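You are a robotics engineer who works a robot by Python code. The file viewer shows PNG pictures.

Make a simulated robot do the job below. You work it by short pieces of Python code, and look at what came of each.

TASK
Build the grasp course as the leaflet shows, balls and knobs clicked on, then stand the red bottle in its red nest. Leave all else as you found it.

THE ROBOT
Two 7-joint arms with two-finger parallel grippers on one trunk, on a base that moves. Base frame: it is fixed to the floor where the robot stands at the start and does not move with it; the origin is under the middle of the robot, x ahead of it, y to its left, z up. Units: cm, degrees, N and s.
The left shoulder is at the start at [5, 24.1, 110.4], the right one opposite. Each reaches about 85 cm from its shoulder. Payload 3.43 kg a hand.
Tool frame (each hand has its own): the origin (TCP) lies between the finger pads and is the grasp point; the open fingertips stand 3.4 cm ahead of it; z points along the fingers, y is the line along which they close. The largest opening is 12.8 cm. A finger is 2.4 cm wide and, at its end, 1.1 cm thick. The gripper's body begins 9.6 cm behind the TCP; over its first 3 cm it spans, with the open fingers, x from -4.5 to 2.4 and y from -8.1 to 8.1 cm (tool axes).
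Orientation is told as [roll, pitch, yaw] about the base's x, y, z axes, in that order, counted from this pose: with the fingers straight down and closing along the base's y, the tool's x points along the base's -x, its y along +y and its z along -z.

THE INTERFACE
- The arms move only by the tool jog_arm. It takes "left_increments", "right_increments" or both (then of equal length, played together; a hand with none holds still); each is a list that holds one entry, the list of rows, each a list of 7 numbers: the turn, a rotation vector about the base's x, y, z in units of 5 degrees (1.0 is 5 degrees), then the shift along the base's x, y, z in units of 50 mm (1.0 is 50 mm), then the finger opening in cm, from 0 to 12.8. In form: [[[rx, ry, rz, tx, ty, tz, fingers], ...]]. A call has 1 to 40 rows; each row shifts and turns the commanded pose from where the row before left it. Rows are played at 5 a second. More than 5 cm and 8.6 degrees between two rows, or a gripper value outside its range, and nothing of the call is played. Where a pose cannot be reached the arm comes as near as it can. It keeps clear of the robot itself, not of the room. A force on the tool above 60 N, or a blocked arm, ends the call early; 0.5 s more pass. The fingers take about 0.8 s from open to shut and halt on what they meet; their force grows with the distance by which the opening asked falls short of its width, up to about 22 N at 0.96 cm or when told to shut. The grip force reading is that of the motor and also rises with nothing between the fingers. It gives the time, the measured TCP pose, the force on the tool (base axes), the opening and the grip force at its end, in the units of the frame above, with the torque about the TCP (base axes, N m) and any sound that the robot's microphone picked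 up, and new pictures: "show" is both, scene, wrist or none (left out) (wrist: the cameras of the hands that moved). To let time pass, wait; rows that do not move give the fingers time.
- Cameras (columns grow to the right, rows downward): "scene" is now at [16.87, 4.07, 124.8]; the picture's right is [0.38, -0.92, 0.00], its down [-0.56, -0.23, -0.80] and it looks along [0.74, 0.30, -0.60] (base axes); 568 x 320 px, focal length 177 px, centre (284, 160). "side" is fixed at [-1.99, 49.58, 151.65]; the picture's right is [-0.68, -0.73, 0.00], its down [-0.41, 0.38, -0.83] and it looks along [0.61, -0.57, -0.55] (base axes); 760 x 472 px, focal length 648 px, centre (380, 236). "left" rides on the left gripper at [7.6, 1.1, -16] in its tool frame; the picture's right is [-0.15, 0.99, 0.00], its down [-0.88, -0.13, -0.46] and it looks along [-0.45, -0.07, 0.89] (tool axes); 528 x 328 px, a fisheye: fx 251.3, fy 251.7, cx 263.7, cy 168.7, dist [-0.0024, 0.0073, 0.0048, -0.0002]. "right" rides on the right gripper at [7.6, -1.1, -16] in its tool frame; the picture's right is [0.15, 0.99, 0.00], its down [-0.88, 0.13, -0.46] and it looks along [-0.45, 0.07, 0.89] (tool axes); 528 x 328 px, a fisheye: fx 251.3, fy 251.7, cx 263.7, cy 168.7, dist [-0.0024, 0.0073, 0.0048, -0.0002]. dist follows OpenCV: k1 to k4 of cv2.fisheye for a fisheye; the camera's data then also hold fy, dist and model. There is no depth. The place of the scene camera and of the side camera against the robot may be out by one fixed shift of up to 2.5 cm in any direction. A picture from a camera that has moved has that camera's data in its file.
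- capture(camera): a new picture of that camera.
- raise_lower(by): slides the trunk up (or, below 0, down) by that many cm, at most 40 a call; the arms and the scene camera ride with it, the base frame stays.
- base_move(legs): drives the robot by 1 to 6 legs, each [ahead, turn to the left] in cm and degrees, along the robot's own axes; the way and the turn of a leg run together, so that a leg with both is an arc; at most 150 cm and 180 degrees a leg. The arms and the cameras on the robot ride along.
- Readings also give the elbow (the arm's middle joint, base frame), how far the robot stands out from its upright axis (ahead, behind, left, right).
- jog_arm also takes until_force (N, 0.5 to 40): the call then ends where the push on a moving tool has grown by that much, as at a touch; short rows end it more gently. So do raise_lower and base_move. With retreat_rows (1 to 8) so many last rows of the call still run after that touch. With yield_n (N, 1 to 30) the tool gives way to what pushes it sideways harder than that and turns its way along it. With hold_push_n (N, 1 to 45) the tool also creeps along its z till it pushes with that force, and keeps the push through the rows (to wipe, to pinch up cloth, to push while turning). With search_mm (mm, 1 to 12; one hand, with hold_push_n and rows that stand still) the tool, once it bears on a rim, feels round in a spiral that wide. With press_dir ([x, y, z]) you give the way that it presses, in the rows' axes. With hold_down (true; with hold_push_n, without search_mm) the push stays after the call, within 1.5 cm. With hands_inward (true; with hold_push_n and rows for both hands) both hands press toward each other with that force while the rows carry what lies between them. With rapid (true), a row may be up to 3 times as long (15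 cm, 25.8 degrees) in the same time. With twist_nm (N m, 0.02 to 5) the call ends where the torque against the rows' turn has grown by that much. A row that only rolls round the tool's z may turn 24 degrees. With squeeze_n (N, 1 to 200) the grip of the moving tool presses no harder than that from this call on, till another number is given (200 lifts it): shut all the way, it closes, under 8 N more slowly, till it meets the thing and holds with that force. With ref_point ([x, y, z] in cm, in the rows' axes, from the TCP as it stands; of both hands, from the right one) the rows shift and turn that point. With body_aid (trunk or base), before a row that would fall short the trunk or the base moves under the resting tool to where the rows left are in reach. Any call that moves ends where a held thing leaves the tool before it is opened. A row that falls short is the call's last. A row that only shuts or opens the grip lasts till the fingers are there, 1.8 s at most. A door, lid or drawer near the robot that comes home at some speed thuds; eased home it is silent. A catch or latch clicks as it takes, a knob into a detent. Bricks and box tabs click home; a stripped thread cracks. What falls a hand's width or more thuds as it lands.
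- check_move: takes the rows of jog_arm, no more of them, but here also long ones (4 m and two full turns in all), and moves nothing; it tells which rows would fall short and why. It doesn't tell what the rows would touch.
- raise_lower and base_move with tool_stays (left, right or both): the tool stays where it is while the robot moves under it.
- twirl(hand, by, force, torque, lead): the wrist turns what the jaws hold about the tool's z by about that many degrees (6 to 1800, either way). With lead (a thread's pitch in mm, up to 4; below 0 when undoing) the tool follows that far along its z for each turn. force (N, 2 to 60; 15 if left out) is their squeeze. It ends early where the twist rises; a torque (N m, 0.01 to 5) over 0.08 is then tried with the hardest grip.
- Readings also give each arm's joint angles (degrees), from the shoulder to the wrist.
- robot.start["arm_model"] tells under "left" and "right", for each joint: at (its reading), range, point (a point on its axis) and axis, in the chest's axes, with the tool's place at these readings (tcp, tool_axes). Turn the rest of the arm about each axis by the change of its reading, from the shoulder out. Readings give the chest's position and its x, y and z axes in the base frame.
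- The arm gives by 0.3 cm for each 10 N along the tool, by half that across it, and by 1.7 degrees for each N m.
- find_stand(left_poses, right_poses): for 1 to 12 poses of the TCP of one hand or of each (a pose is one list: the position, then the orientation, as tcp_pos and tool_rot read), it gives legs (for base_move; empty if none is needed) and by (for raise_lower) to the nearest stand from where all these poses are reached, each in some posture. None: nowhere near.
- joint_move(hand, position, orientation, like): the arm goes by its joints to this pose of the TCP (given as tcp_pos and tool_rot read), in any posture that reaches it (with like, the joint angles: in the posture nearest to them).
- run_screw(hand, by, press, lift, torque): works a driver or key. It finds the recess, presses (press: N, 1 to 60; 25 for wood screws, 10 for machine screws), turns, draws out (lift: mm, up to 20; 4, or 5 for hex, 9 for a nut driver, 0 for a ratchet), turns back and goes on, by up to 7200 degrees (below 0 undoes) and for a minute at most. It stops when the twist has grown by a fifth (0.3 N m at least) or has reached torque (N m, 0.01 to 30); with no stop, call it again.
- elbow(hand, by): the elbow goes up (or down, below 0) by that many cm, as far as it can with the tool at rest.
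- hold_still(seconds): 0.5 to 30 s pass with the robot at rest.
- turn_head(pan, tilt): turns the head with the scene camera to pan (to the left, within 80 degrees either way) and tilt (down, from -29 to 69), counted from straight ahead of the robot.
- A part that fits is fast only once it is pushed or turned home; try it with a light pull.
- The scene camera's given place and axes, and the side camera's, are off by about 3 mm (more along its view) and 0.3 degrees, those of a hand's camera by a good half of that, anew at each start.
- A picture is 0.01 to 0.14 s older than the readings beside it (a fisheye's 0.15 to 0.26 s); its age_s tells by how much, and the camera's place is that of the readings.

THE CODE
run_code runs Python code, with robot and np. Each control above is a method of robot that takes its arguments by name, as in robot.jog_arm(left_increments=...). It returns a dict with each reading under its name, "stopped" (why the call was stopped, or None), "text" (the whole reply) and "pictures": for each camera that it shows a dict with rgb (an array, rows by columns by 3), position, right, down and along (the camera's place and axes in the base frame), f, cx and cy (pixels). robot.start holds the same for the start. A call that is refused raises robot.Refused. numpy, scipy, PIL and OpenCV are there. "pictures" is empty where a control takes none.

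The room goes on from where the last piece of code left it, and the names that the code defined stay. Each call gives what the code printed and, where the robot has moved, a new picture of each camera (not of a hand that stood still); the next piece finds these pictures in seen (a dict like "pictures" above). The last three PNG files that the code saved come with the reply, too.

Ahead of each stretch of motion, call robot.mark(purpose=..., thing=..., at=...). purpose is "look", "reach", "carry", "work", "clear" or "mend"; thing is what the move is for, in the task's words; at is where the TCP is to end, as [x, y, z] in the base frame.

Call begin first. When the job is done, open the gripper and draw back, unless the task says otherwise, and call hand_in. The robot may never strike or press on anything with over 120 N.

Request:
begin()

```text
The code runs in /workdir/runs/start0.
clock: 0.0
left_tcp_pos: [43.05, 35.45, 109.63]
left_tool_rot: [0.0, 0.0, 0.1]
left_contact_force: [0.8, -0.2, 0.4]
left_torque: [-0.01, 0.02, 0.01]
left_gripper_width: 12.81
left_finger_force: 0.1
left_joint angles: [-25.2, 131.2, 39.3, 90.5, 126.8, -95.5, 25.3]
left_elbow: [15.53, 46.51, 129.27]
right_tcp_pos: [30.52, 0.42, 117.41]
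right_tool_rot: [0.1, 0.0, 0.0]
right_contact_force: [0.2, 0.3, 0.6]
right_torque: [-0.01, 0.0, 0.02]
right_gripper_width: 12.78
right_finger_force: 0.1
right_joint angles: [121.6, 7.5, -66.4, 87.6, -56.3, 115.2, -85.4]
right_elbow: [31.41, -26.31, 127.17]
trunk travel left (down, up): [-27.5, 12.6]
robot x, y, heading: [-0.14, 0.03, 0.2]
stands out: [47.6, 28.0, 53.9, 32.7]
chest position: [0.06, -0.04, 110.53]
chest axes: [[1.0, 0.0, 0.0], [0.0, 1.0, 0.0], [0.0, 0.0, 1.0]]
head pan, tilt: [22.5, 37.1]
at 0 s; pictures: scene, right, left, side
```

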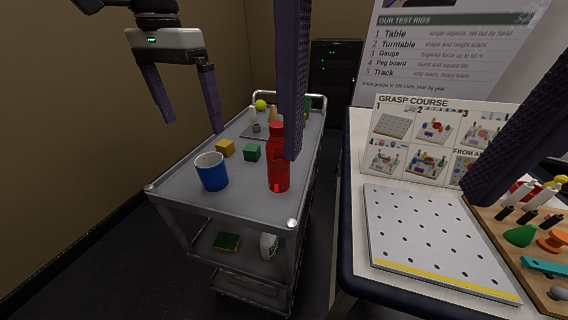

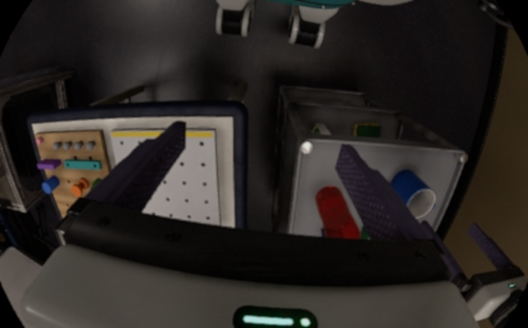

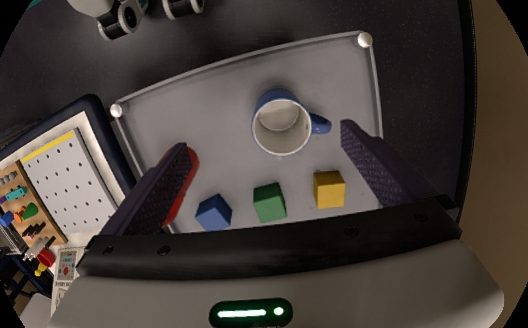

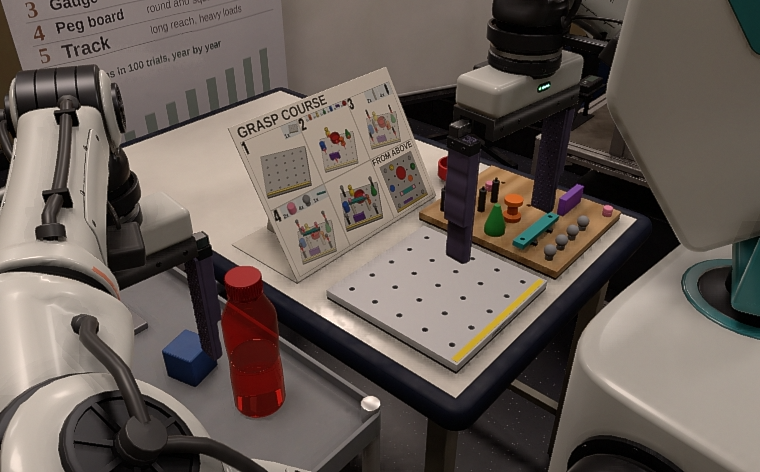

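```python
import numpy as np, cv2, os
from PIL import Image
print(os.getcwd())
print(robot.start.keys())
P=robot.start['pictures']
for k,v in P.items():
    print(k,{a:(b if a!='rgb' else b.shape) for a,b in v.items()})
def zoom(pic,box,s,name):
    im=Image.fromarray(pic['rgb'] if isinstance(pic,dict) else pic).crop(box)
    im=im.resize((int(im.width*s),int(im.height*s)),Image.LANCZOS); im.save(name)
zoom(P['side'],(220,60,450,290),5,'a.png')
zoom(P['side'],(400,140,640,300),5,'b.png')
zoom(P['scene'],(340,80,568,320),5,'c.png')
print(robot.start['arm_model'])
print([m for m in dir(robot) if not m.startswith('_')])
```

```text
/workdir/runs/start0
dict_keys(['stopped', 'text', 'clock', 'left_tcp_pos', 'left_tool_rot', 'left_contact_force', 'left_torque', 'left_gripper_width', 'left_finger_force', 'left_joint angles', 'left_elbow', 'right_tcp_pos', 'right_tool_rot', 'right_contact_force', 'right_torque', 'right_gripper_width', 'right_finger_force', 'right_joint angles', 'right_elbow', 'trunk travel left (down, up)', 'robot x, y, heading', 'stands out', 'chest position', 'chest axes', 'head pan, tilt', 'pictures', 'arm_model'])
scene {'position': array([ 16.87,   4.07, 124.8 ]), 'right': array([ 0.382 , -0.9242,  0.    ]), 'down': array([-0.5576, -0.2304, -0.7975]), 'along': array([ 0.737 ,  0.3046, -0.6033]), 'f': 177.3, 'cx': 284.0, 'cy': 160.0, 'age_s': 0.028, 'rgb': (320, 568, 3)}
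right {'position': array([ 22.91,  -0.79, 133.38]), 'right': array([-0.1462,  0.9893,  0.0013]), 'down': array([0.8814, 0.1297, 0.4544]), 'along': array([ 0.4493,  0.0676, -0.8908]), 'f': 251.3, 'cx': 263.7, 'cy': 168.7, 'fy': 251.7, 'dist': array([-0.0024,  0.0073,  0.0048, -0.0002]), 'model': 'fisheye', 'age_s': 0.208, 'rgb': (328, 528, 3)}
left {'position': array([ 35.51,  36.47, 125.4 ]), 'right': array([1.469e-01, 9.892e-01, 7.000e-04]), 'down': array([ 0.8807, -0.1311,  0.455 ]), 'along': array([ 0.4502, -0.0663, -0.8905]), 'f': 251.3, 'cx': 263.7, 'cy': 168.7, 'fy': 251.7, 'dist': array([-0.0024,  0.0073,  0.0048, -0.0002]), 'model': 'fisheye', 'age_s': 0.193, 'rgb': (328, 528, 3)}
side {'position': array([ -1.99,  49.58, 151.65]), 'right': array([-0.6795, -0.7337,  0.    ]), 'down': array([-0.4061,  0.3761, -0.8328]), 'along': array([ 0.611 , -0.5659, -0.5535]), 'f': 648.4, 'cx': 380.0, 'cy': 236.0, 'age_s': 0.061, 'rgb': (472, 760, 3)}
{'left': {'at': [-25.22, 131.21, 39.34, 90.51, 126.84, -95.52, 25.28], 'range': [[-66.0, 170.0], [-23.0, 147.0], [-147.0, 147.0], [2.0, 144.0], [-164.0, 164.0], [-115.0, 115.0], [-172.0, 172.0]], 'point': [[5.0, 17.68, 0.0], [5.0, 24.12, 0.0], [7.61, 31.11, 5.54], [15.51, 46.6, 18.68], [24.73, 44.03, 20.8], [43.09, 35.37, 22.77], [43.1, 35.37, 17.27]], 'axis': [[0.0, -1.0, 0.0], [0.9047, 0.0, -0.426], [-0.2807, -0.7523, -0.596], [0.3256, 0.5095, -0.7965], [-0.9003, 0.4243, -0.0967], [-0.4263, -0.9046, -0.0002], [-0.0005, 0.0, 1.0]], 'slides': [False, False, False, False, False, False, False], 'tcp': [43.1, 35.37, -0.83], 'tool_axes': [[-1.0, -0.0009, -0.0005], [-0.0009, 1.0, 0.0], [0.0005, 0.0, -1.0]]}, 'right': {'at': [121.58, 7.49, -66.37, 87.62, -56.3, 115.16, -85.38], 'range': [[-66.0, 170.0], [-23.0, 147.0], [-147.0, 147.0],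 [2.0, 144.0], [-164.0, 164.0], [-115.0, 115.0], [-172.0, 172.0]], 'point': [[5.0, -17.67, 0.0], [5.0, -24.11, 0.0], [12.86, -25.33, 4.83], [30.97, -26.34, 16.9], [31.96, -18.02, 21.99], [30.47, 0.39, 30.66], [30.47, 0.39, 25.16]], 'axis': [[0.0, -1.0, 0.0], [0.5237, 0.0, -0.8519], [0.8446, -0.1304, 0.5192], [-0.5243, -0.3974, 0.7531], [-0.073, 0.9021, 0.4252], [-0.9967, -0.0808, 0.0002], [-0.0002, 0.0, -1.0]], 'slides': [False, False, False, False, False, False, False], 'tcp': [30.47, 0.39, 7.06], 'tool_axes': [[-1.0, -0.0002, 0.0002], [-0.0002, 1.0, 0.0], [-0.0002, 0.0, -1.0]]}}
['Refused', 'start']
at 0 s; pictures: a.png, b.png, c.png
```

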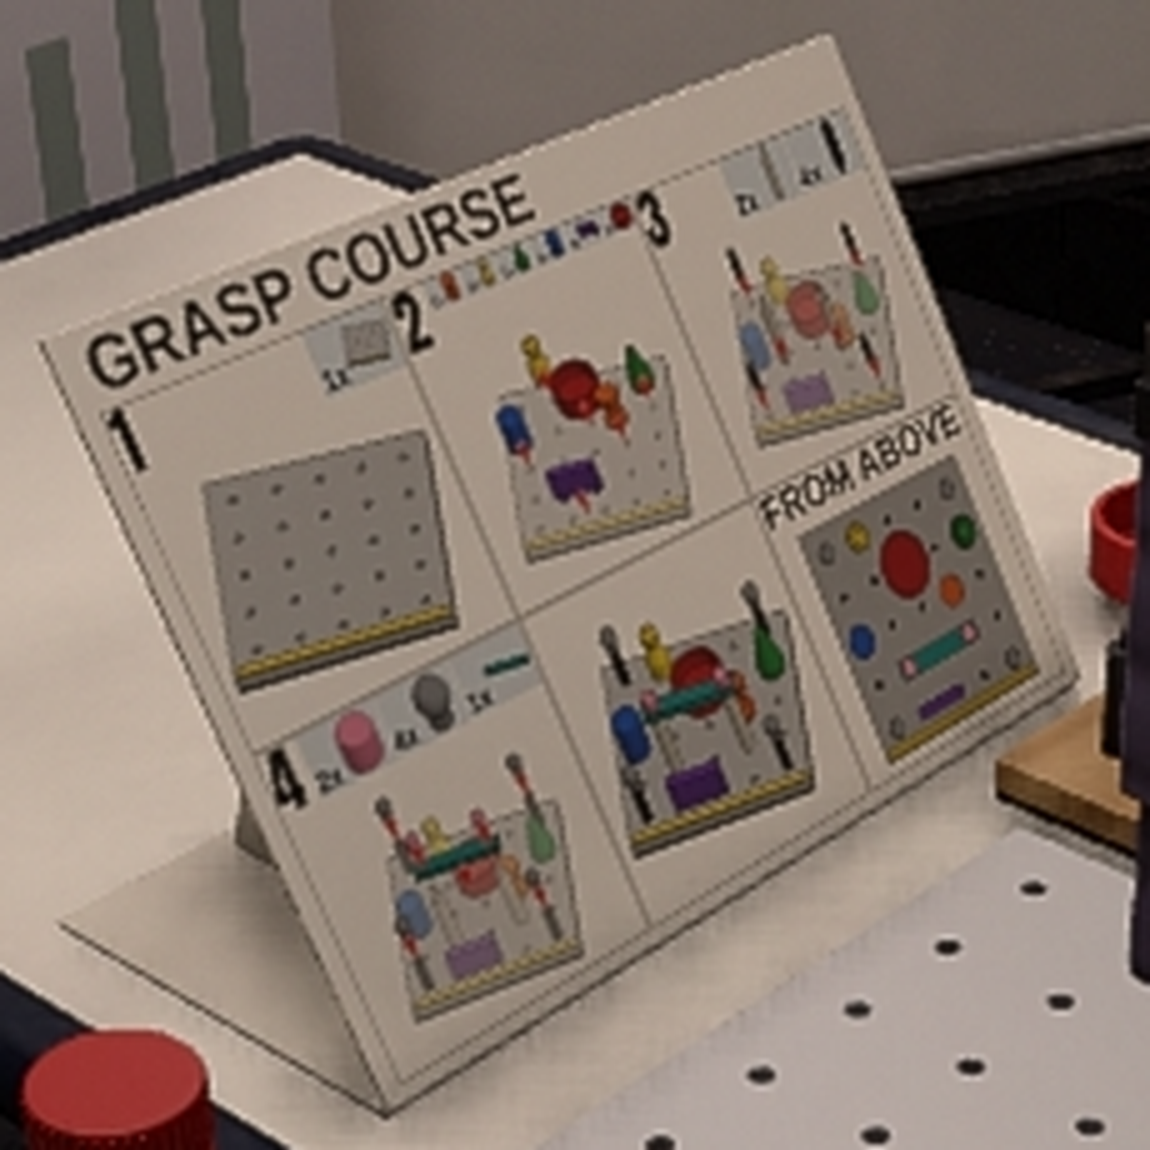

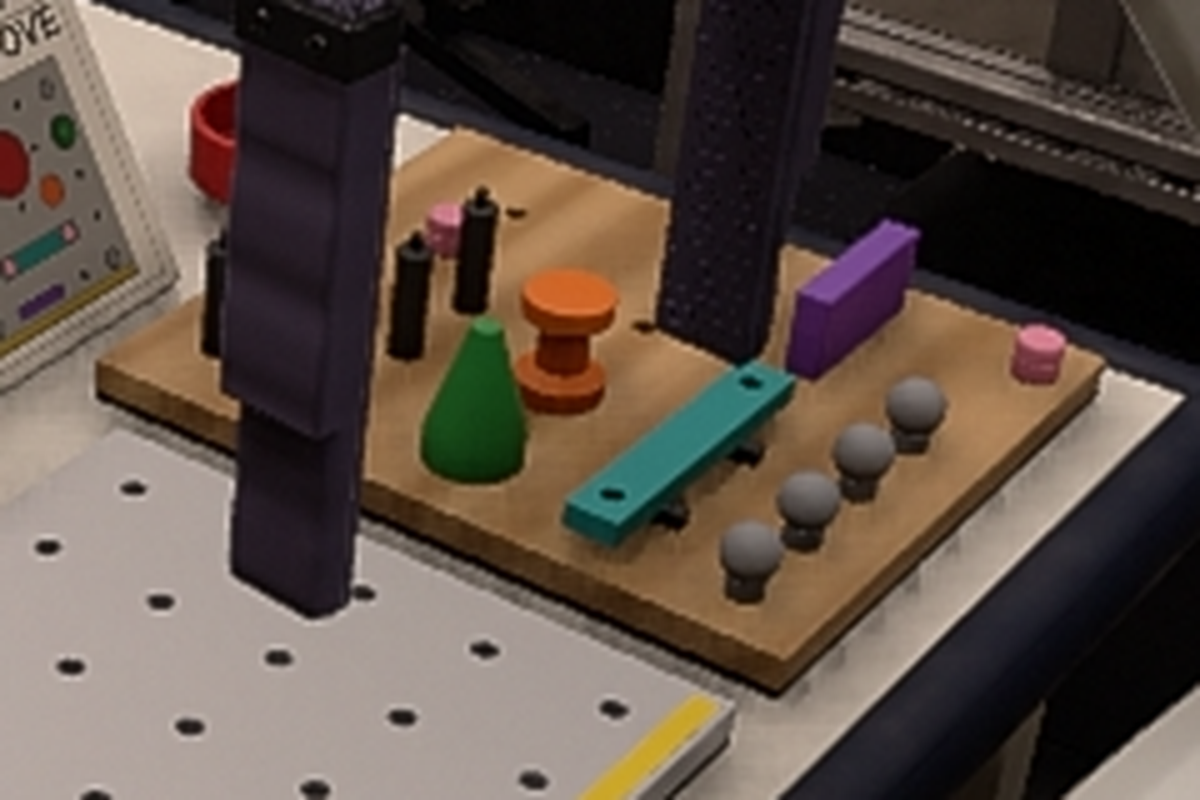

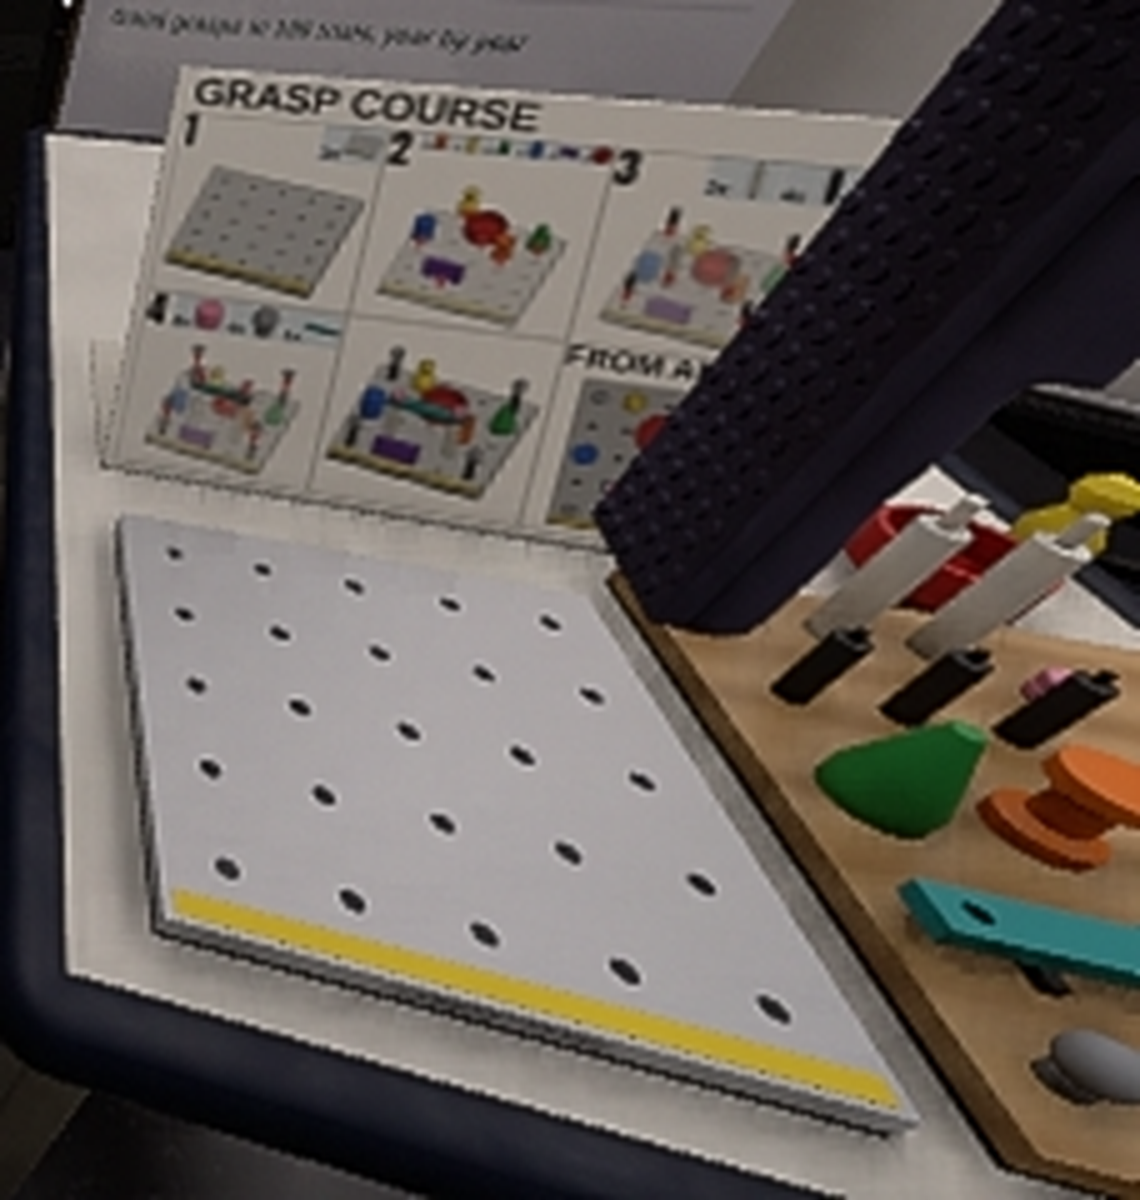

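```python
def cap(cam,n=1):
    ims=[]
    for i in range(n):
        r=robot.capture(camera=cam)
        p=r['pictures'][cam]; ims.append(p['rgb'].astype(np.float32))
    p=dict(p); p['rgb']=np.clip(np.mean(ims,0)+0.5,0,255).astype(np.uint8); p['std']=np.std(ims,0).mean()
    return p
side0=cap('side',6); print(side0['std'])
r=robot.capture(camera='side'); print(r['text'])
right0=cap('right',6); scene0=cap('scene',6); left0=cap('left',6)
zoom(right0,(10,90,260,240),5,'a.png')
# rectify the leaflet
src=np.float32([[220+40/5,60+340/5],[220+830/5,60+35/5],[220+1078/5,60+685/5],[220+388/5,60+1115/5]])-0.5
W,H=1500,1060
M=cv2.getPerspectiveTransform(src,np.float32([[0,0],[W,0],[W,H],[0,H]]))
Image.fromarray(cv2.warpPerspective(side0['rgb'],M,(W,H),flags=cv2.INTER_LANCZOS4)).save('b.png')
zoom(scene0,(440,150,568,320),7,'c.png')
```

```text
0.6606564
taken
at 0 s; pictures: a.png, b.png, c.png
```

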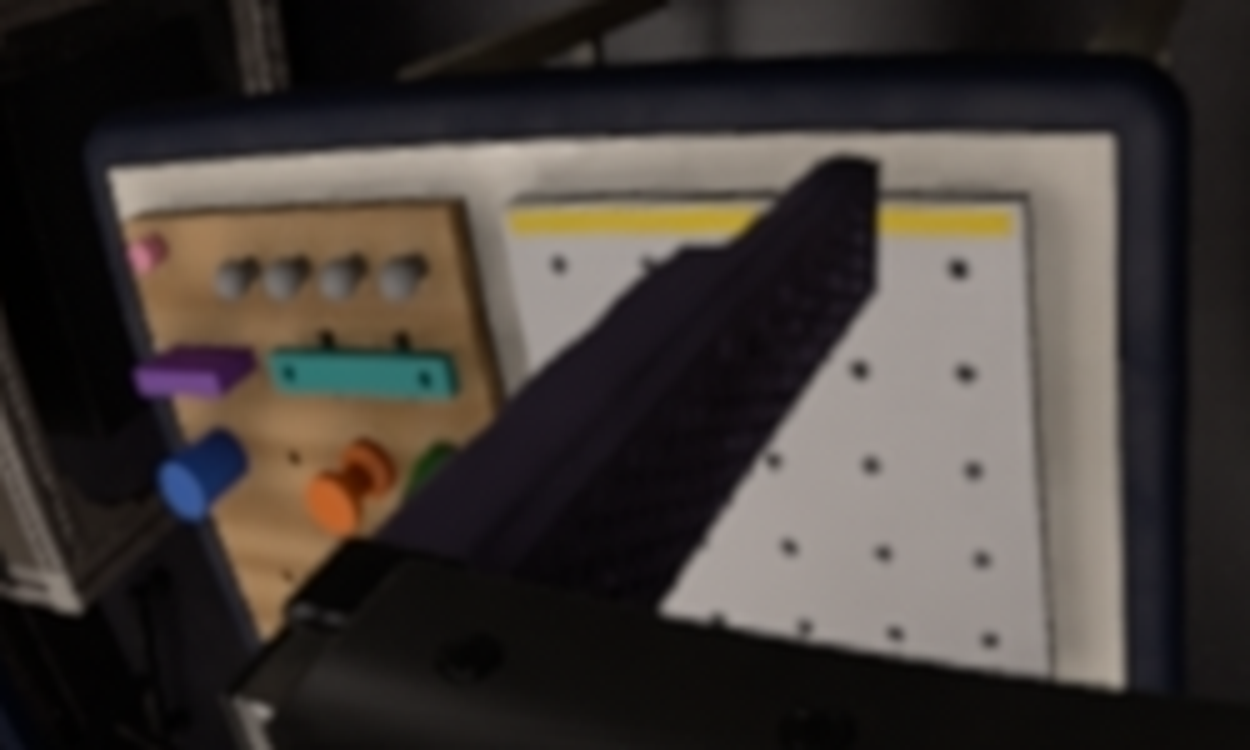

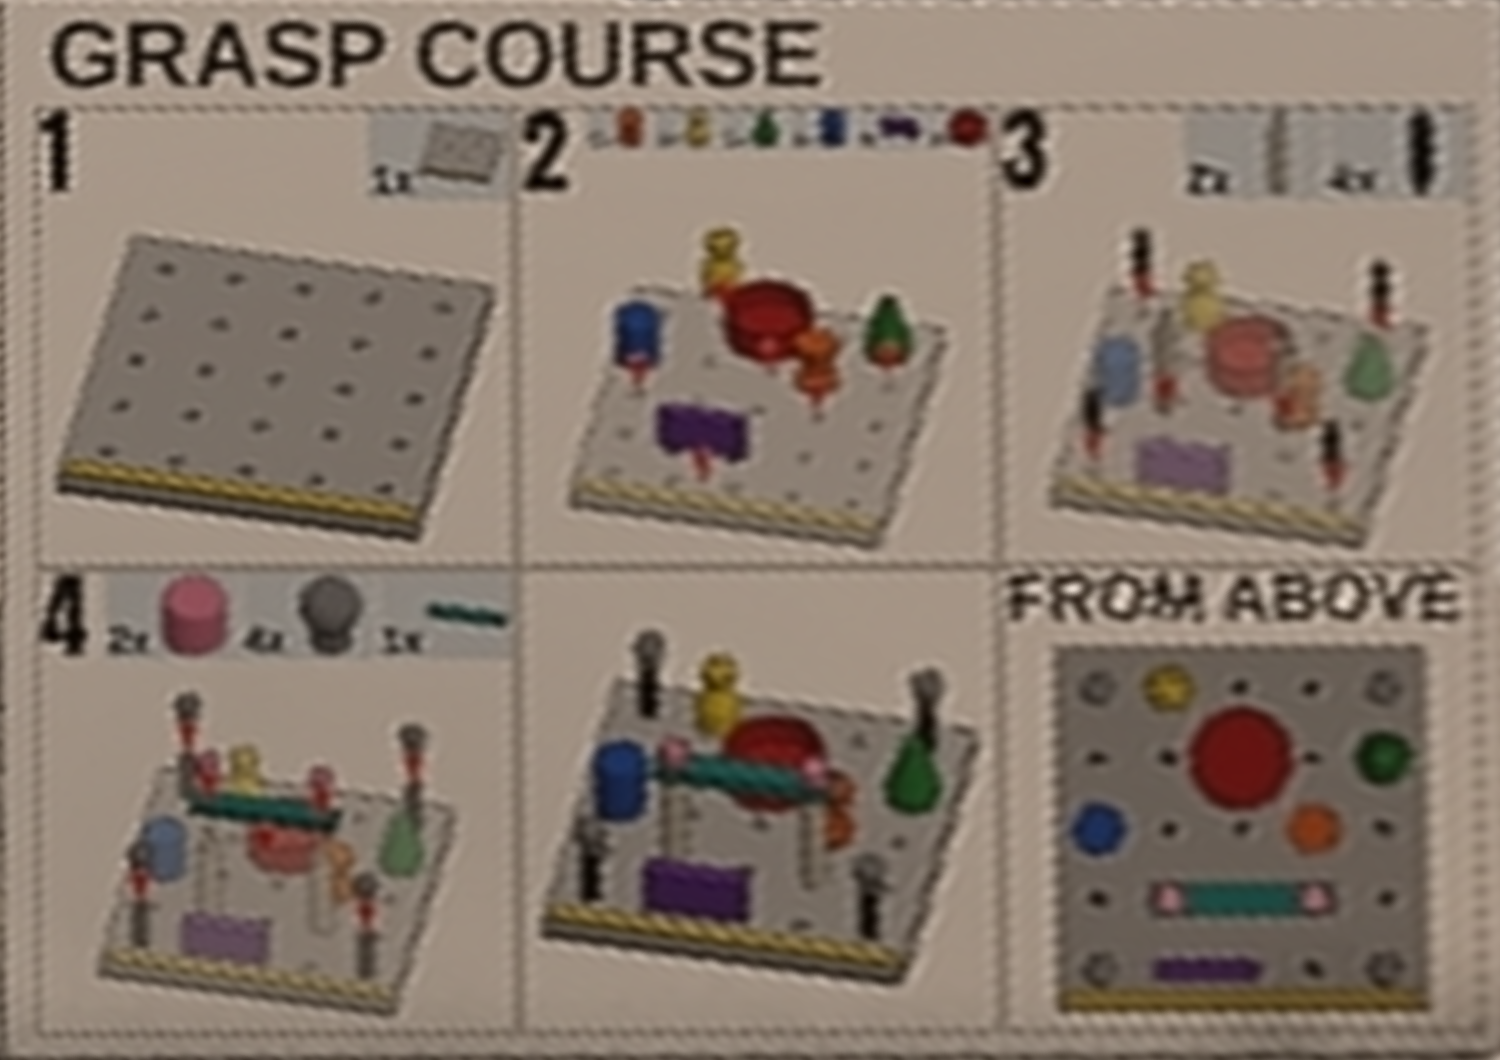

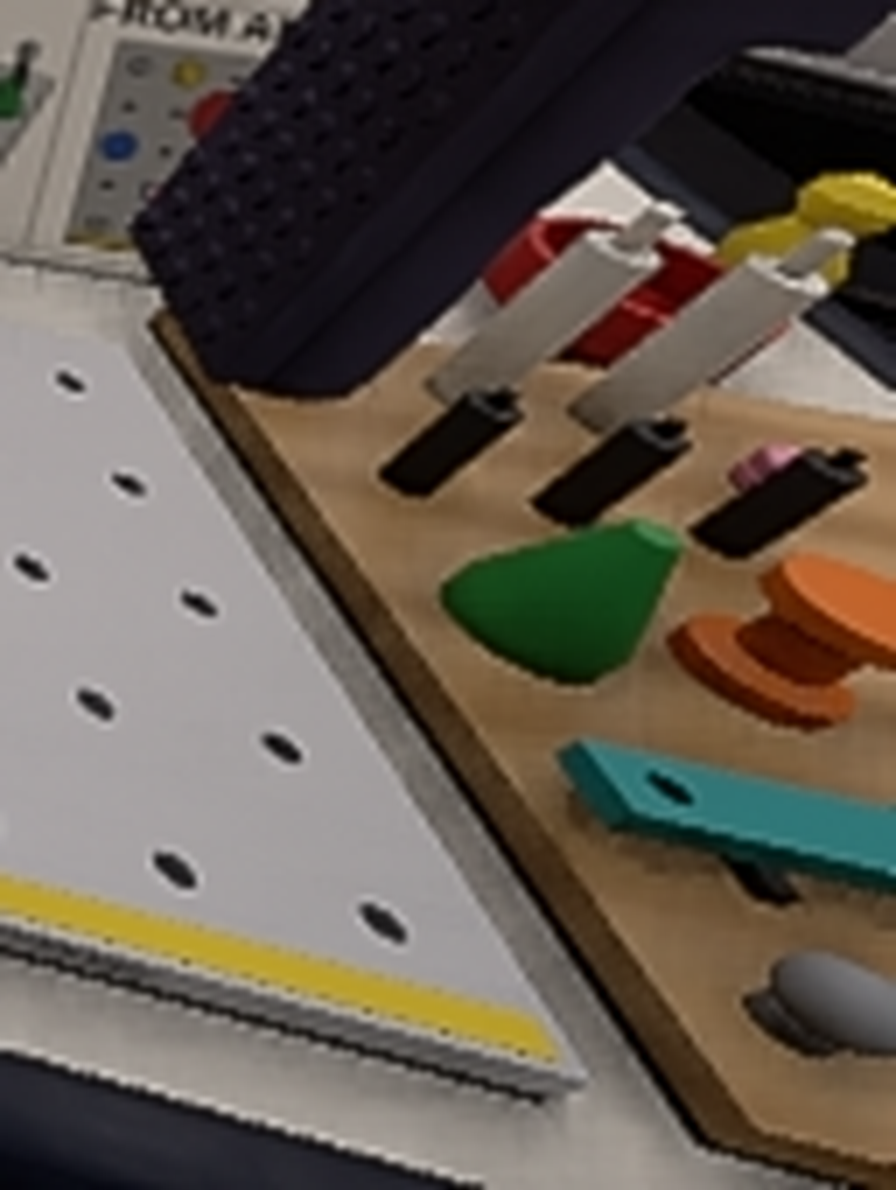

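```python
from scipy.spatial.transform import Rotation as Rot
from scipy.optimize import least_squares
np.set_printoptions(precision=2,suppress=True,linewidth=160)
def camR(p):
    R=np.array([p['right'],p['down'],p['along']],float)
    u,s,vt=np.linalg.svd(R); return u@vt
def proj(p,X):
    X=np.atleast_2d(np.array(X,float)); c=(X-p['position'])@camR(p).T
    if p.get('model')=='fisheye':
        r=np.hypot(c[:,0],c[:,1]); th=np.arctan2(r,c[:,2]); k=p['dist']
        td=th*(1+k[0]*th**2+k[1]*th**4+k[2]*th**6+k[3]*th**8); r=np.maximum(r,1e-9)
        return np.c_[p['cx']+p['f']*td*c[:,0]/r,p['cy']+p['fy']*td*c[:,1]/r]
    return np.c_[p['cx']+p['f']*c[:,0]/c[:,2],p['cy']+p['f']*c[:,1]/c[:,2]]
def ray(p,uv):
    uv=np.atleast_2d(np.array(uv,float))
    if p.get('model')=='fisheye':
        x=(uv[:,0]-p['cx'])/p['f']; y=(uv[:,1]-p['cy'])/p['fy']; td=np.maximum(np.hypot(x,y),1e-9); th=td.copy(); k=p['dist']
        for i in range(20): th=td/(1+k[0]*th**2+k[1]*th**4+k[2]*th**6+k[3]*th**8)
        d=np.c_[np.sin(th)*x/td,np.sin(th)*y/td,np.cos(th)]
    else:
        d=np.c_[(uv[:,0]-p['cx'])/p['f'],(uv[:,1]-p['cy'])/p['f'],np.ones(len(uv))]
    d=d@camR(p); return d/np.linalg.norm(d,axis=1,keepdims=True)
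def onz(p,uv,z):
    d=ray(p,uv); t=(z-p['position'][2])/d[:,2]; return p['position']+d*t[:,None]
def tri(obs):
    A=np.zeros((3,3)); b=np.zeros(3)
    for p,uv in obs:
        d=ray(p,uv)[0]; M=np.eye(3)-np.outer(d,d); A+=M; b+=M@p['position']
    X=np.linalg.solve(A,b); return X,[float(np.linalg.norm(proj(p,X)[0]-uv)) for p,uv in obs]
def blob(p,uv,r=4):
    g=p['rgb'].astype(float).mean(2); u,v=int(round(uv[0])),int(round(uv[1]))
    for it in range(2):
        w=g[v-r:v+r+1,u-r:u+r+1]; bg=np.percentile(w,75); d=np.clip(bg-w-0.15*(bg-w.min()),0,None)
        yy,xx=np.mgrid[v-r:v+r+1,u-r:u+r+1]; c=np.array([(d*xx).sum(),(d*yy).sum()])/d.sum(); u,v=int(round(c[0])),int(round(c[1]))
    return c
sc={}
cs=[[(175,553),(262,569),(353,586),(450,604),(550,622)],[(183,613),(280,633),(379,653),(484,673),(592,696)],[(196,685),(299,707),(408,731),(522,755),(642,781)],[(210,768),(324,795),(442,823),(568,852),(701,884)],[(227,868),(352,901),(484,934),(624,971),(773,1009)]]
for i in range(5):
    for j in range(5): sc[i,j]=blob(scene0,(340+cs[i][j][0]/5-.5,80+cs[i][j][1]/5-.5))
rc={(4,0):(958,268),(3,0):(965,373),(2,0):(973,470),(1,0):(982,559),(0,0):(990,640),(3,1):(859,370),(2,1):(871,465),(1,1):(883,553),(0,1):(895,633),(1,2):(789,547),(4,4):(559,264)}
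rc={k:blob(right0,(10+v[0]/5-.5,90+v[1]/5-.5),3) for k,v in rc.items()}
for k in rc: print(k,tri([(scene0,sc[k]),(right0,rc[k])]))
zoom(side0,(320,210,560,380),5,'a.png'); zoom(left0,(0,110,140,320),5,'b.png')
```

```text
(4, 0) (array([ 46.04, -11.71,  79.23]), [2.9120644519674954, 2.4101528975306885])
(3, 0) (array([ 51.28, -10.98,  79.63]), [2.8350578258759964, 2.58609373404396])
(2, 0) (array([ 56.67, -10.35,  79.7 ]), [2.6554514268975553, 2.613307182142755])
(1, 0) (array([62.01, -9.7 , 79.82]), [2.523610320278517, 2.6376957194484163])
(0, 0) (array([67.28, -9.09, 79.95]), [2.4281219422533917, 2.660230547006912])
(3, 1) (array([ 51.76, -16.39,  79.83]), [2.8754735175753257, 2.363674184623007])
(2, 1) (array([ 56.93, -15.65,  80.16]), [2.8486503647512995, 2.5546871885451514])
(1, 1) (array([ 62.27, -15.02,  80.2 ]), [2.654820322002836, 2.5526757697702345])
(0, 1) (array([ 67.53, -14.39,  80.32]), [2.5818580264437903, 2.6246917333451445])
(1, 2) (array([ 62.59, -20.29,  80.54]), [2.7761206513520924, 2.4306780321798542])
(4, 4) (array([ 47.69, -32.78,  80.63]), [3.3895543155450447, 1.6645899281526548])
at 0 s; pictures: a.png, b.png
```

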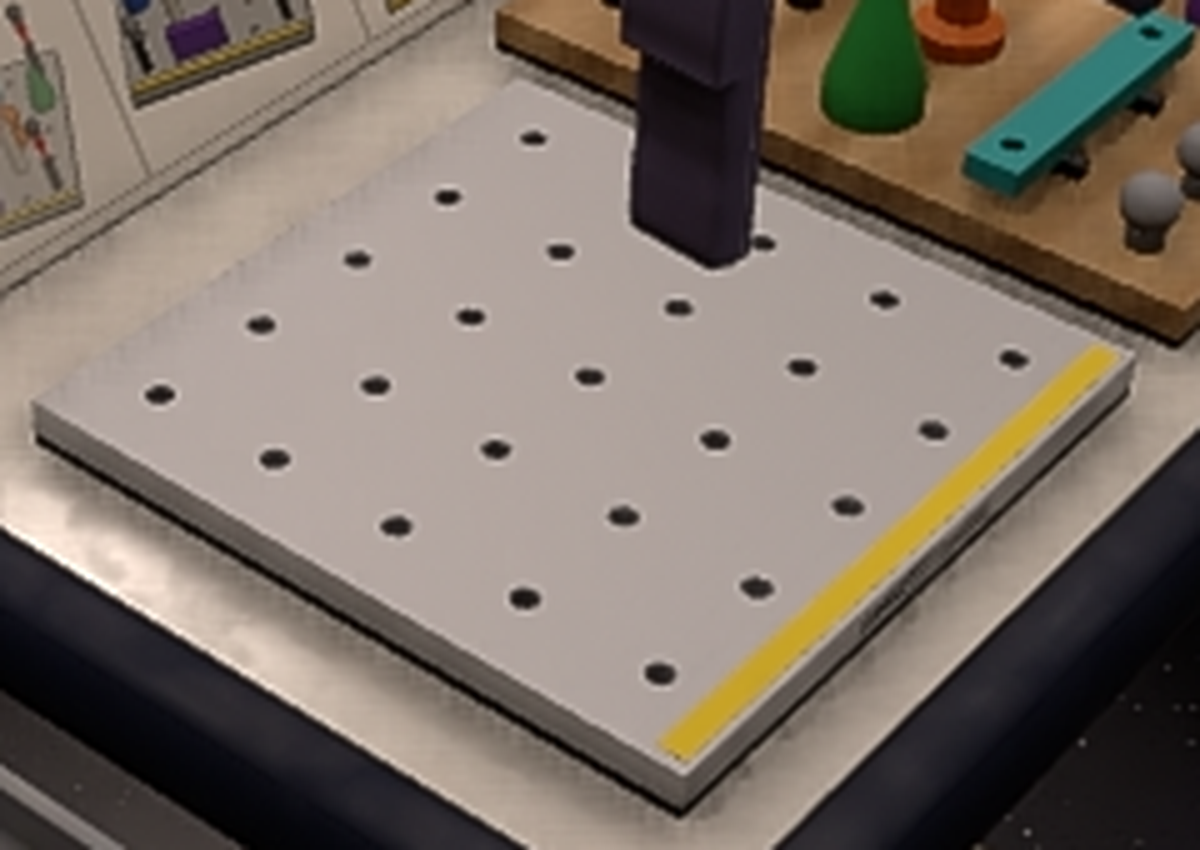

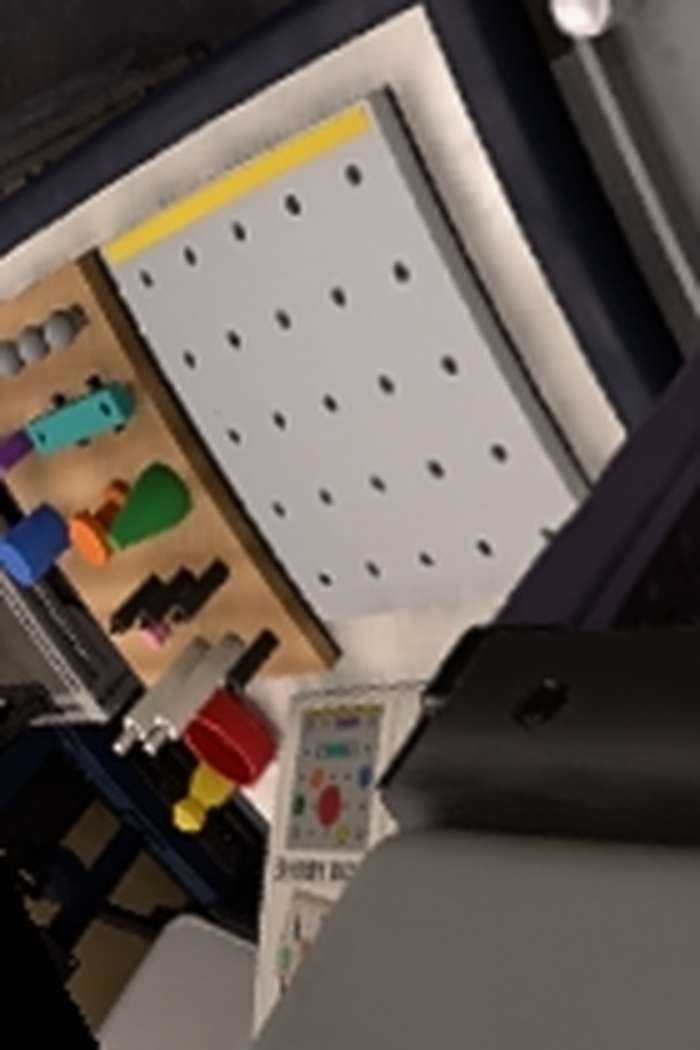

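```python
sd={(0,0):(160,394),(0,1):(261,324),(0,2):(357,259),(0,3):(447,196),(0,4):(533,137),(1,0):(274,458),(1,1):(375,385),(1,2):(470,316),(1,3):(561,251),(2,0):(396,526),(2,1):(496,449),(2,2):(590,376),(2,3):(678,307),(3,0):(525,597),(3,1):(624,516),(3,2):(715,439),(3,3):(802,367),(3,4):(884,299),(4,0):(660,673),(4,1):(757,587),(4,2):(848,506),(4,3):(933,430),(4,4):(1014,358)}
sd={k:blob(side0,(320+v[0]/5-.5,210+v[1]/5-.5),5) for k,v in sd.items()}
lc={(4,0):(353,175),(4,1):(293,205),(4,2):(239,232),(4,3):(190,256),(4,4):(146,278),(3,0):(402,272),(3,1):(339,297),(3,2):(283,319),(3,3):(234,340),(3,4):(190,359),(2,0):(449,365),(2,1):(387,385),(2,2):(330,403),(2,3):(280,420),(2,4):(234,436),(1,0):(499,453),(1,1):(436,469),(1,2):(377,484),(1,3):(325,497),(1,4):(279,509),(0,1):(485,548),(0,2):(426,560),(0,3):(373,570),(0,4):(325,580)}
lc={k:blob(left0,(v[0]/5-.5,110+v[1]/5-.5),3) for k,v in lc.items()}
def adj(p,d,rv):
    q=dict(p); q['position']=p['position']+d; R=camR(p)@Rot.from_rotvec(np.radians(rv)).as_matrix().T
    q['right'],q['down'],q['along']=R; return q
def grid(b,i,j):
    x,y,z,a,s=b; a=np.radians(a); u=(2-i)*s; v=(2-j)*s
    return np.array([x+u*np.cos(a)-v*np.sin(a),y+u*np.sin(a)+v*np.cos(a),z])
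obsl=[(scene0,sc),(side0,sd),(right0,rc),(left0,lc)]
def res(x,common):
    out=[]; b=x[:5]; pp=x[5:11].reshape(2,3); e=x[11:].reshape(4,6)
    for n,(p,o) in enumerate(obsl):
        sh=(pp[0] if common else pp[n]) if n<2 else 0
        q=adj(p,sh+e[n,:3],e[n,3:]); 
        out+=list(((proj(q,[grid(b,*k) for k in o])-np.array(list(o.values())))/0.2).ravel())
        s=1 if n<2 else .55
        out+=list(e[n,:3]/(0.25*s))+list(e[n,3:]/(0.25*s))
    out+=list(pp.ravel()/1.5)
    return np.array(out)
for common in (True,False):
    s=least_squares(res,np.r_[57,-20,80,5,5.4,np.zeros(30)],args=(common,))
    print(common,s.cost,s.x[:5],s.x[5:11]);print(s.x[11:].reshape(4,6))
    print('sd',np.sqrt(np.diag(np.linalg.inv(s.jac.T@s.jac)))[:11])
    if common: S0=s.x.copy()
```

```text
True 10.167642651333624 [ 57.19 -21.55  80.02   6.19   5.39] [-0.13 -1.47 -1.    0.   -0.    0.  ]
[[ 0.17  0.1  -0.11  0.2  -0.27 -0.34]
 [-0.18 -0.14  0.08 -0.15  0.1  -0.11]
 [-0.04  0.01 -0.05  0.    0.06  0.06]
 [ 0.04  0.    0.06  0.03 -0.07  0.04]]
sd [0.19 0.23 0.27 0.1  0.03 0.25 0.24 0.25 1.5  1.5  1.5 ]
False 9.796187587973346 [ 57.22 -21.56  79.99   6.21   5.39] [ 0.06 -1.32 -1.08 -0.38 -1.6  -0.83]
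[[ 0.   -0.04 -0.03  0.16 -0.26 -0.34]
 [-0.01 -0.04 -0.02 -0.12  0.09 -0.07]
 [-0.04  0.01 -0.04 -0.01  0.05  0.07]
 [ 0.04  0.02  0.06  0.03 -0.07  0.06]]
sd [0.23 0.3  0.34 0.1  0.03 0.3  0.31 0.3  0.37 0.35 0.35]
at 0 s; pictures: none, as the robot has not moved
```

```python
SH=S0[5:8]; E0=S0[11:].reshape(4,6); B0=S0[:5]
scene0c=adj(scene0,SH+E0[0,:3],E0[0,3:]); side0c=adj(side0,SH+E0[1,:3],E0[1,3:])
def top(p,z,x0,x1,y0,y1,s=10,gridstep=5,gam=1.0):
    xs=np.arange(x1,x0,-1/s); ys=np.arange(y1,y0,-1/s)
    X,Y=np.meshgrid(xs,ys,indexing='ij')
    Pn=np.c_[X.ravel(),Y.ravel(),np.full(X.size,z)]
    uv=proj(p,Pn); bad=((Pn-p['position'])@p['along'])<0; uv[bad]=-10
    uv=uv.reshape(*X.shape,2).astype(np.float32)
    im=cv2.remap(p['rgb'],uv[...,0],uv[...,1],cv2.INTER_CUBIC)
    im=(255*(im/255.)**gam).astype(np.uint8)
    if gridstep:
        ov=im.copy()
        for x in np.arange(np.ceil(x0/gridstep)*gridstep,x1,gridstep):
            r=int(round((x1-x)*s)); cv2.line(ov,(0,r),(im.shape[1],r),(0,255,255),1); cv2.putText(im,'%g'%x,(2,r-2),0,0.45,(255,255,0),1)
        for y in np.arange(np.ceil(y0/gridstep)*gridstep,y1,gridstep):
            c=int(round((y1-y)*s)); cv2.line(ov,(c,0),(c,im.shape[0]),(0,255,255),1); cv2.putText(im,'%g'%y,(c+2,12),0,0.45,(255,255,0),1)
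        im=cv2.addWeighted(im,.75,ov,.25,0)
    return im
def save(im,n): Image.fromarray(im).save(n)
save(top(side0c,80,25,105,-85,30,10,10),'a.png')
save(top(right0,79,10,90,-85,55,9,10,.7),'b.png')
save(top(right0,8,-10,70,-60,60,9,10,.5),'c.png')
```

```text
at 0 s; pictures: a.png, b.png, c.png
```

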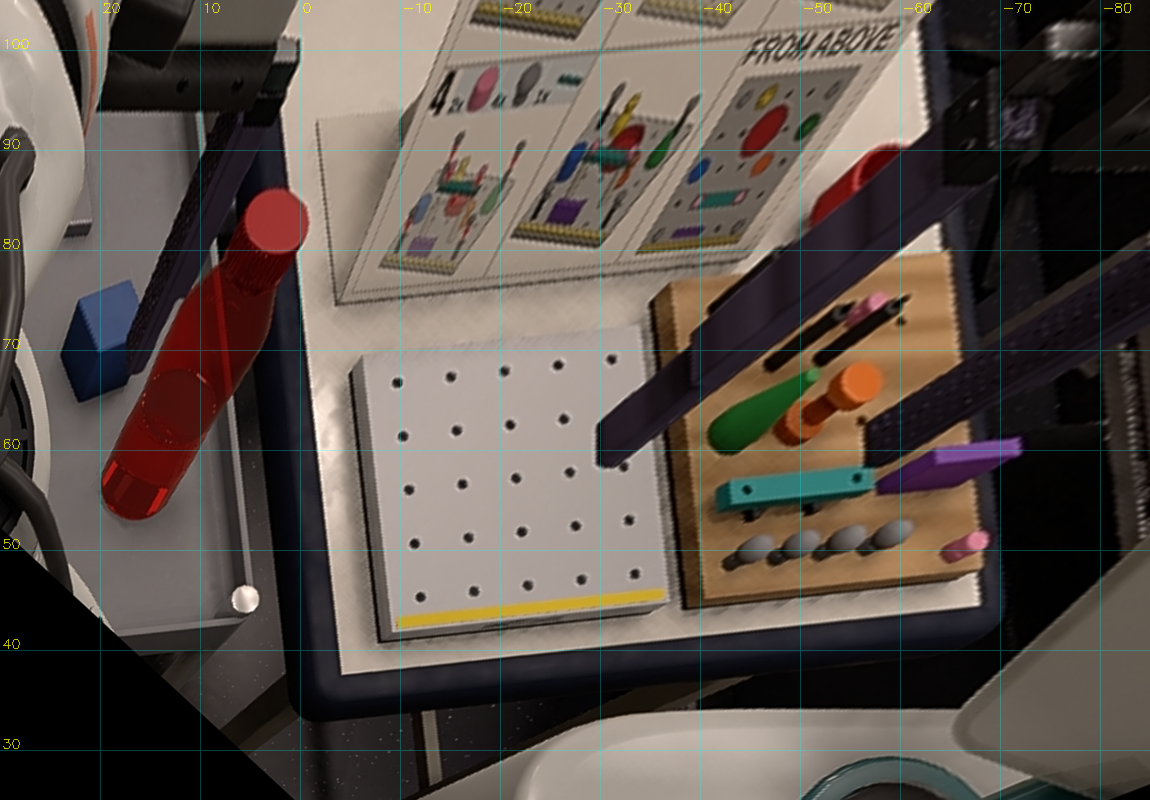

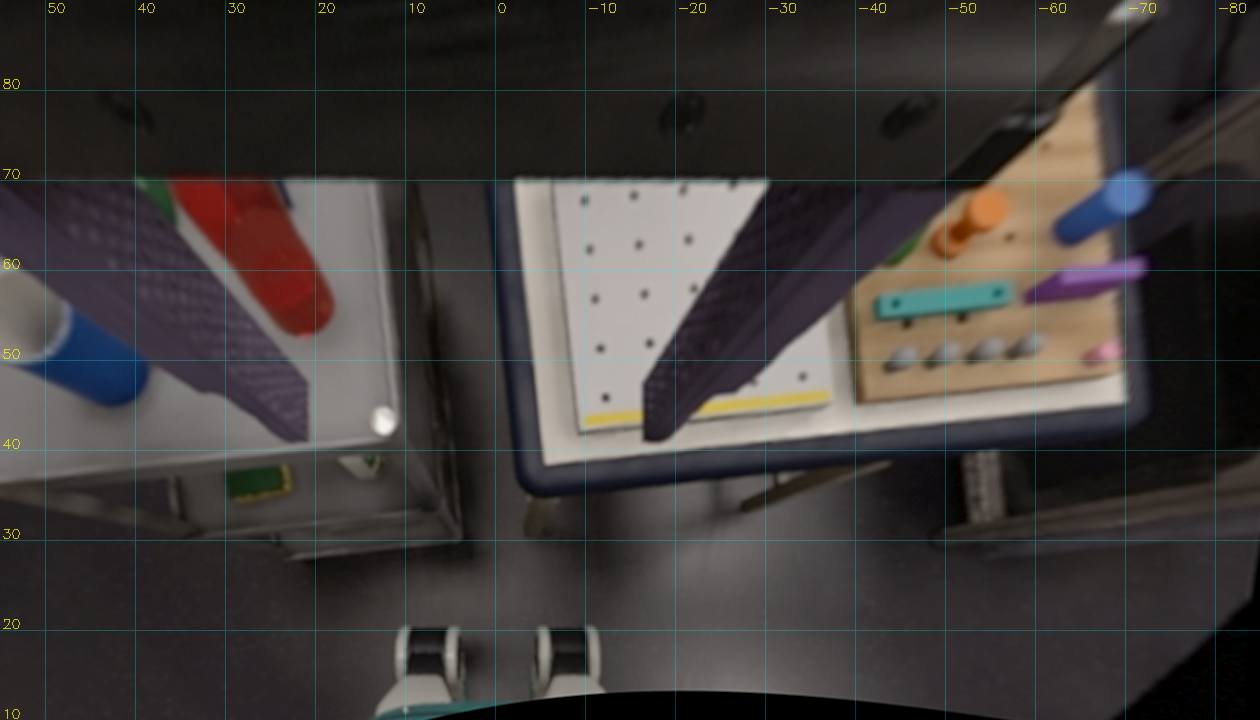

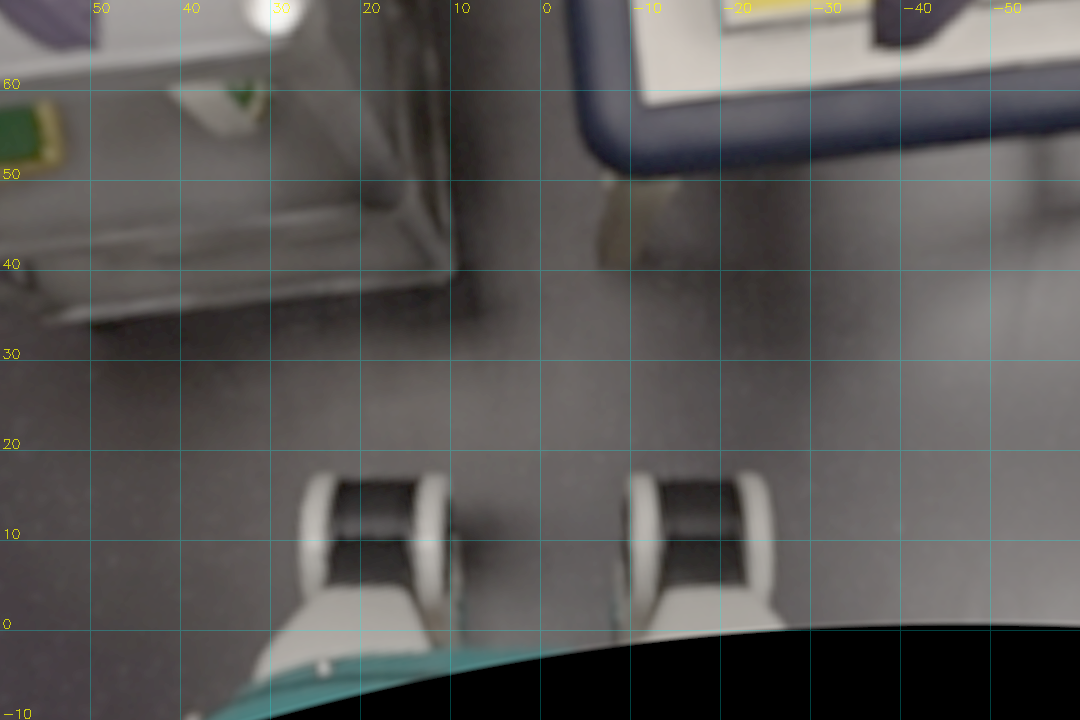

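```python
L=lambda u,v:(u/5-.5,110+v/5-.5)   # left zoom
C=lambda u,v:(440+u/7-.5,150+v/7-.5) # scene zoom
D=lambda u,v:(400+u/5-.5,140+v/5-.5) # side zoom
Rr=lambda u,v:(10+u/5-.5,90+v/5-.5)
print('yellow head',tri([(left0,L(189,814)),(scene0c,C(850,205))]))
print('white1 tip',tri([(left0,L(154,745)),(scene0c,C(665,210))]))
print('white2 tip',tri([(left0,L(121,748)),(scene0c,C(835,238))]))
print('green tip',tri([(left0,L(113,541)),(scene0c,C(655,533)),(side0c,D(486,322))]))
print('orange top',tri([(left0,L(90,540)),(right0,Rr(333,503)),(side0c,D(569,290))]))
print('blue top',tri([(left0,L(14,563)),(right0,Rr(183,492))]))
print('black tip',tri([(scene0c,C(850,455)),(side0c,D(483,190))]))
print('black tip',tri([(scene0c,C(676,424)),(side0c,D(417,234))]))
print('ball1',tri([(scene0c,C(838,1003)),(side0c,D(751,549)),(right0,Rr(398,280))]))
print('bar hole1',tri([(scene0c,C(670,788)),(side0c,D(612,494)),(right0,Rr(425,379))]))
print('bar hole2',tri([(side0c,D(750,383)),(right0,Rr(289,372))]))
print('tray hole',tri([(side0c,D(643,326)),(right0,Rr(294,457))]))
print('nest',onz(left0,L(228,748),82.5))
print('bottle top',tri([(side0c,(243,276)),(scene0c,(276,125))]))
zoom(side0,(200,250,310,430),5,'a.png'); zoom(scene0,(230,90,330,210),8,'b.png'); zoom(left0,(10,220,80,290),14,'c.png')
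```

```text
yellow head (array([ 88.88, -63.48,  84.8 ]), [0.12678428640700798, 0.2137626883499927])
white1 tip (array([ 74.41, -46.22,  90.81]), [0.5630363373609744, 0.880410720231898])
white2 tip (array([ 74.88, -51.19,  90.89]), [0.11962543519228867, 0.20373212086845266])
green tip (array([ 61.08, -42.13,  86.51]), [0.5137077723857051, 0.272647618367016, 0.9352344036586143])
orange top (array([ 62.05, -48.9 ,  84.76]), [0.5178343232114825, 0.3024513962369483, 1.26795618881539])
blue top (array([ 63.3 , -62.  ,  85.25]), [0.21825964233144363, 0.2542018159383917])
black tip (array([ 69.03, -51.91,  85.66]), [0.3412005773055273, 0.2930464946547781])
black tip (array([ 68.56, -47.03,  85.61]), [0.20464226916882827, 0.20071968027028472])
ball1 (array([ 48.87, -43.14,  81.68]), [1.0645259279061112, 0.5154732607601731, 0.18408773490581265])
bar hole1 (array([ 54.48, -42.12,  81.95]), [0.07206107165261133, 0.05713814137765193, 0.04510233938978206])
bar hole2 (array([ 55.62, -52.89,  81.88]), [0.27665939037755877, 0.18646372230103925])
tray hole (array([ 62.92, -56.08,  80.04]), [0.3657222273564604, 0.24613410828096458])
nest [[ 82.7 -53.3  82.5]]
bottle top (array([ 51.88,  18.88, 105.44]), [1.6797390149218172, 0.8304859142938933])
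at 0 s; pictures: a.png, b.png, c.png
```

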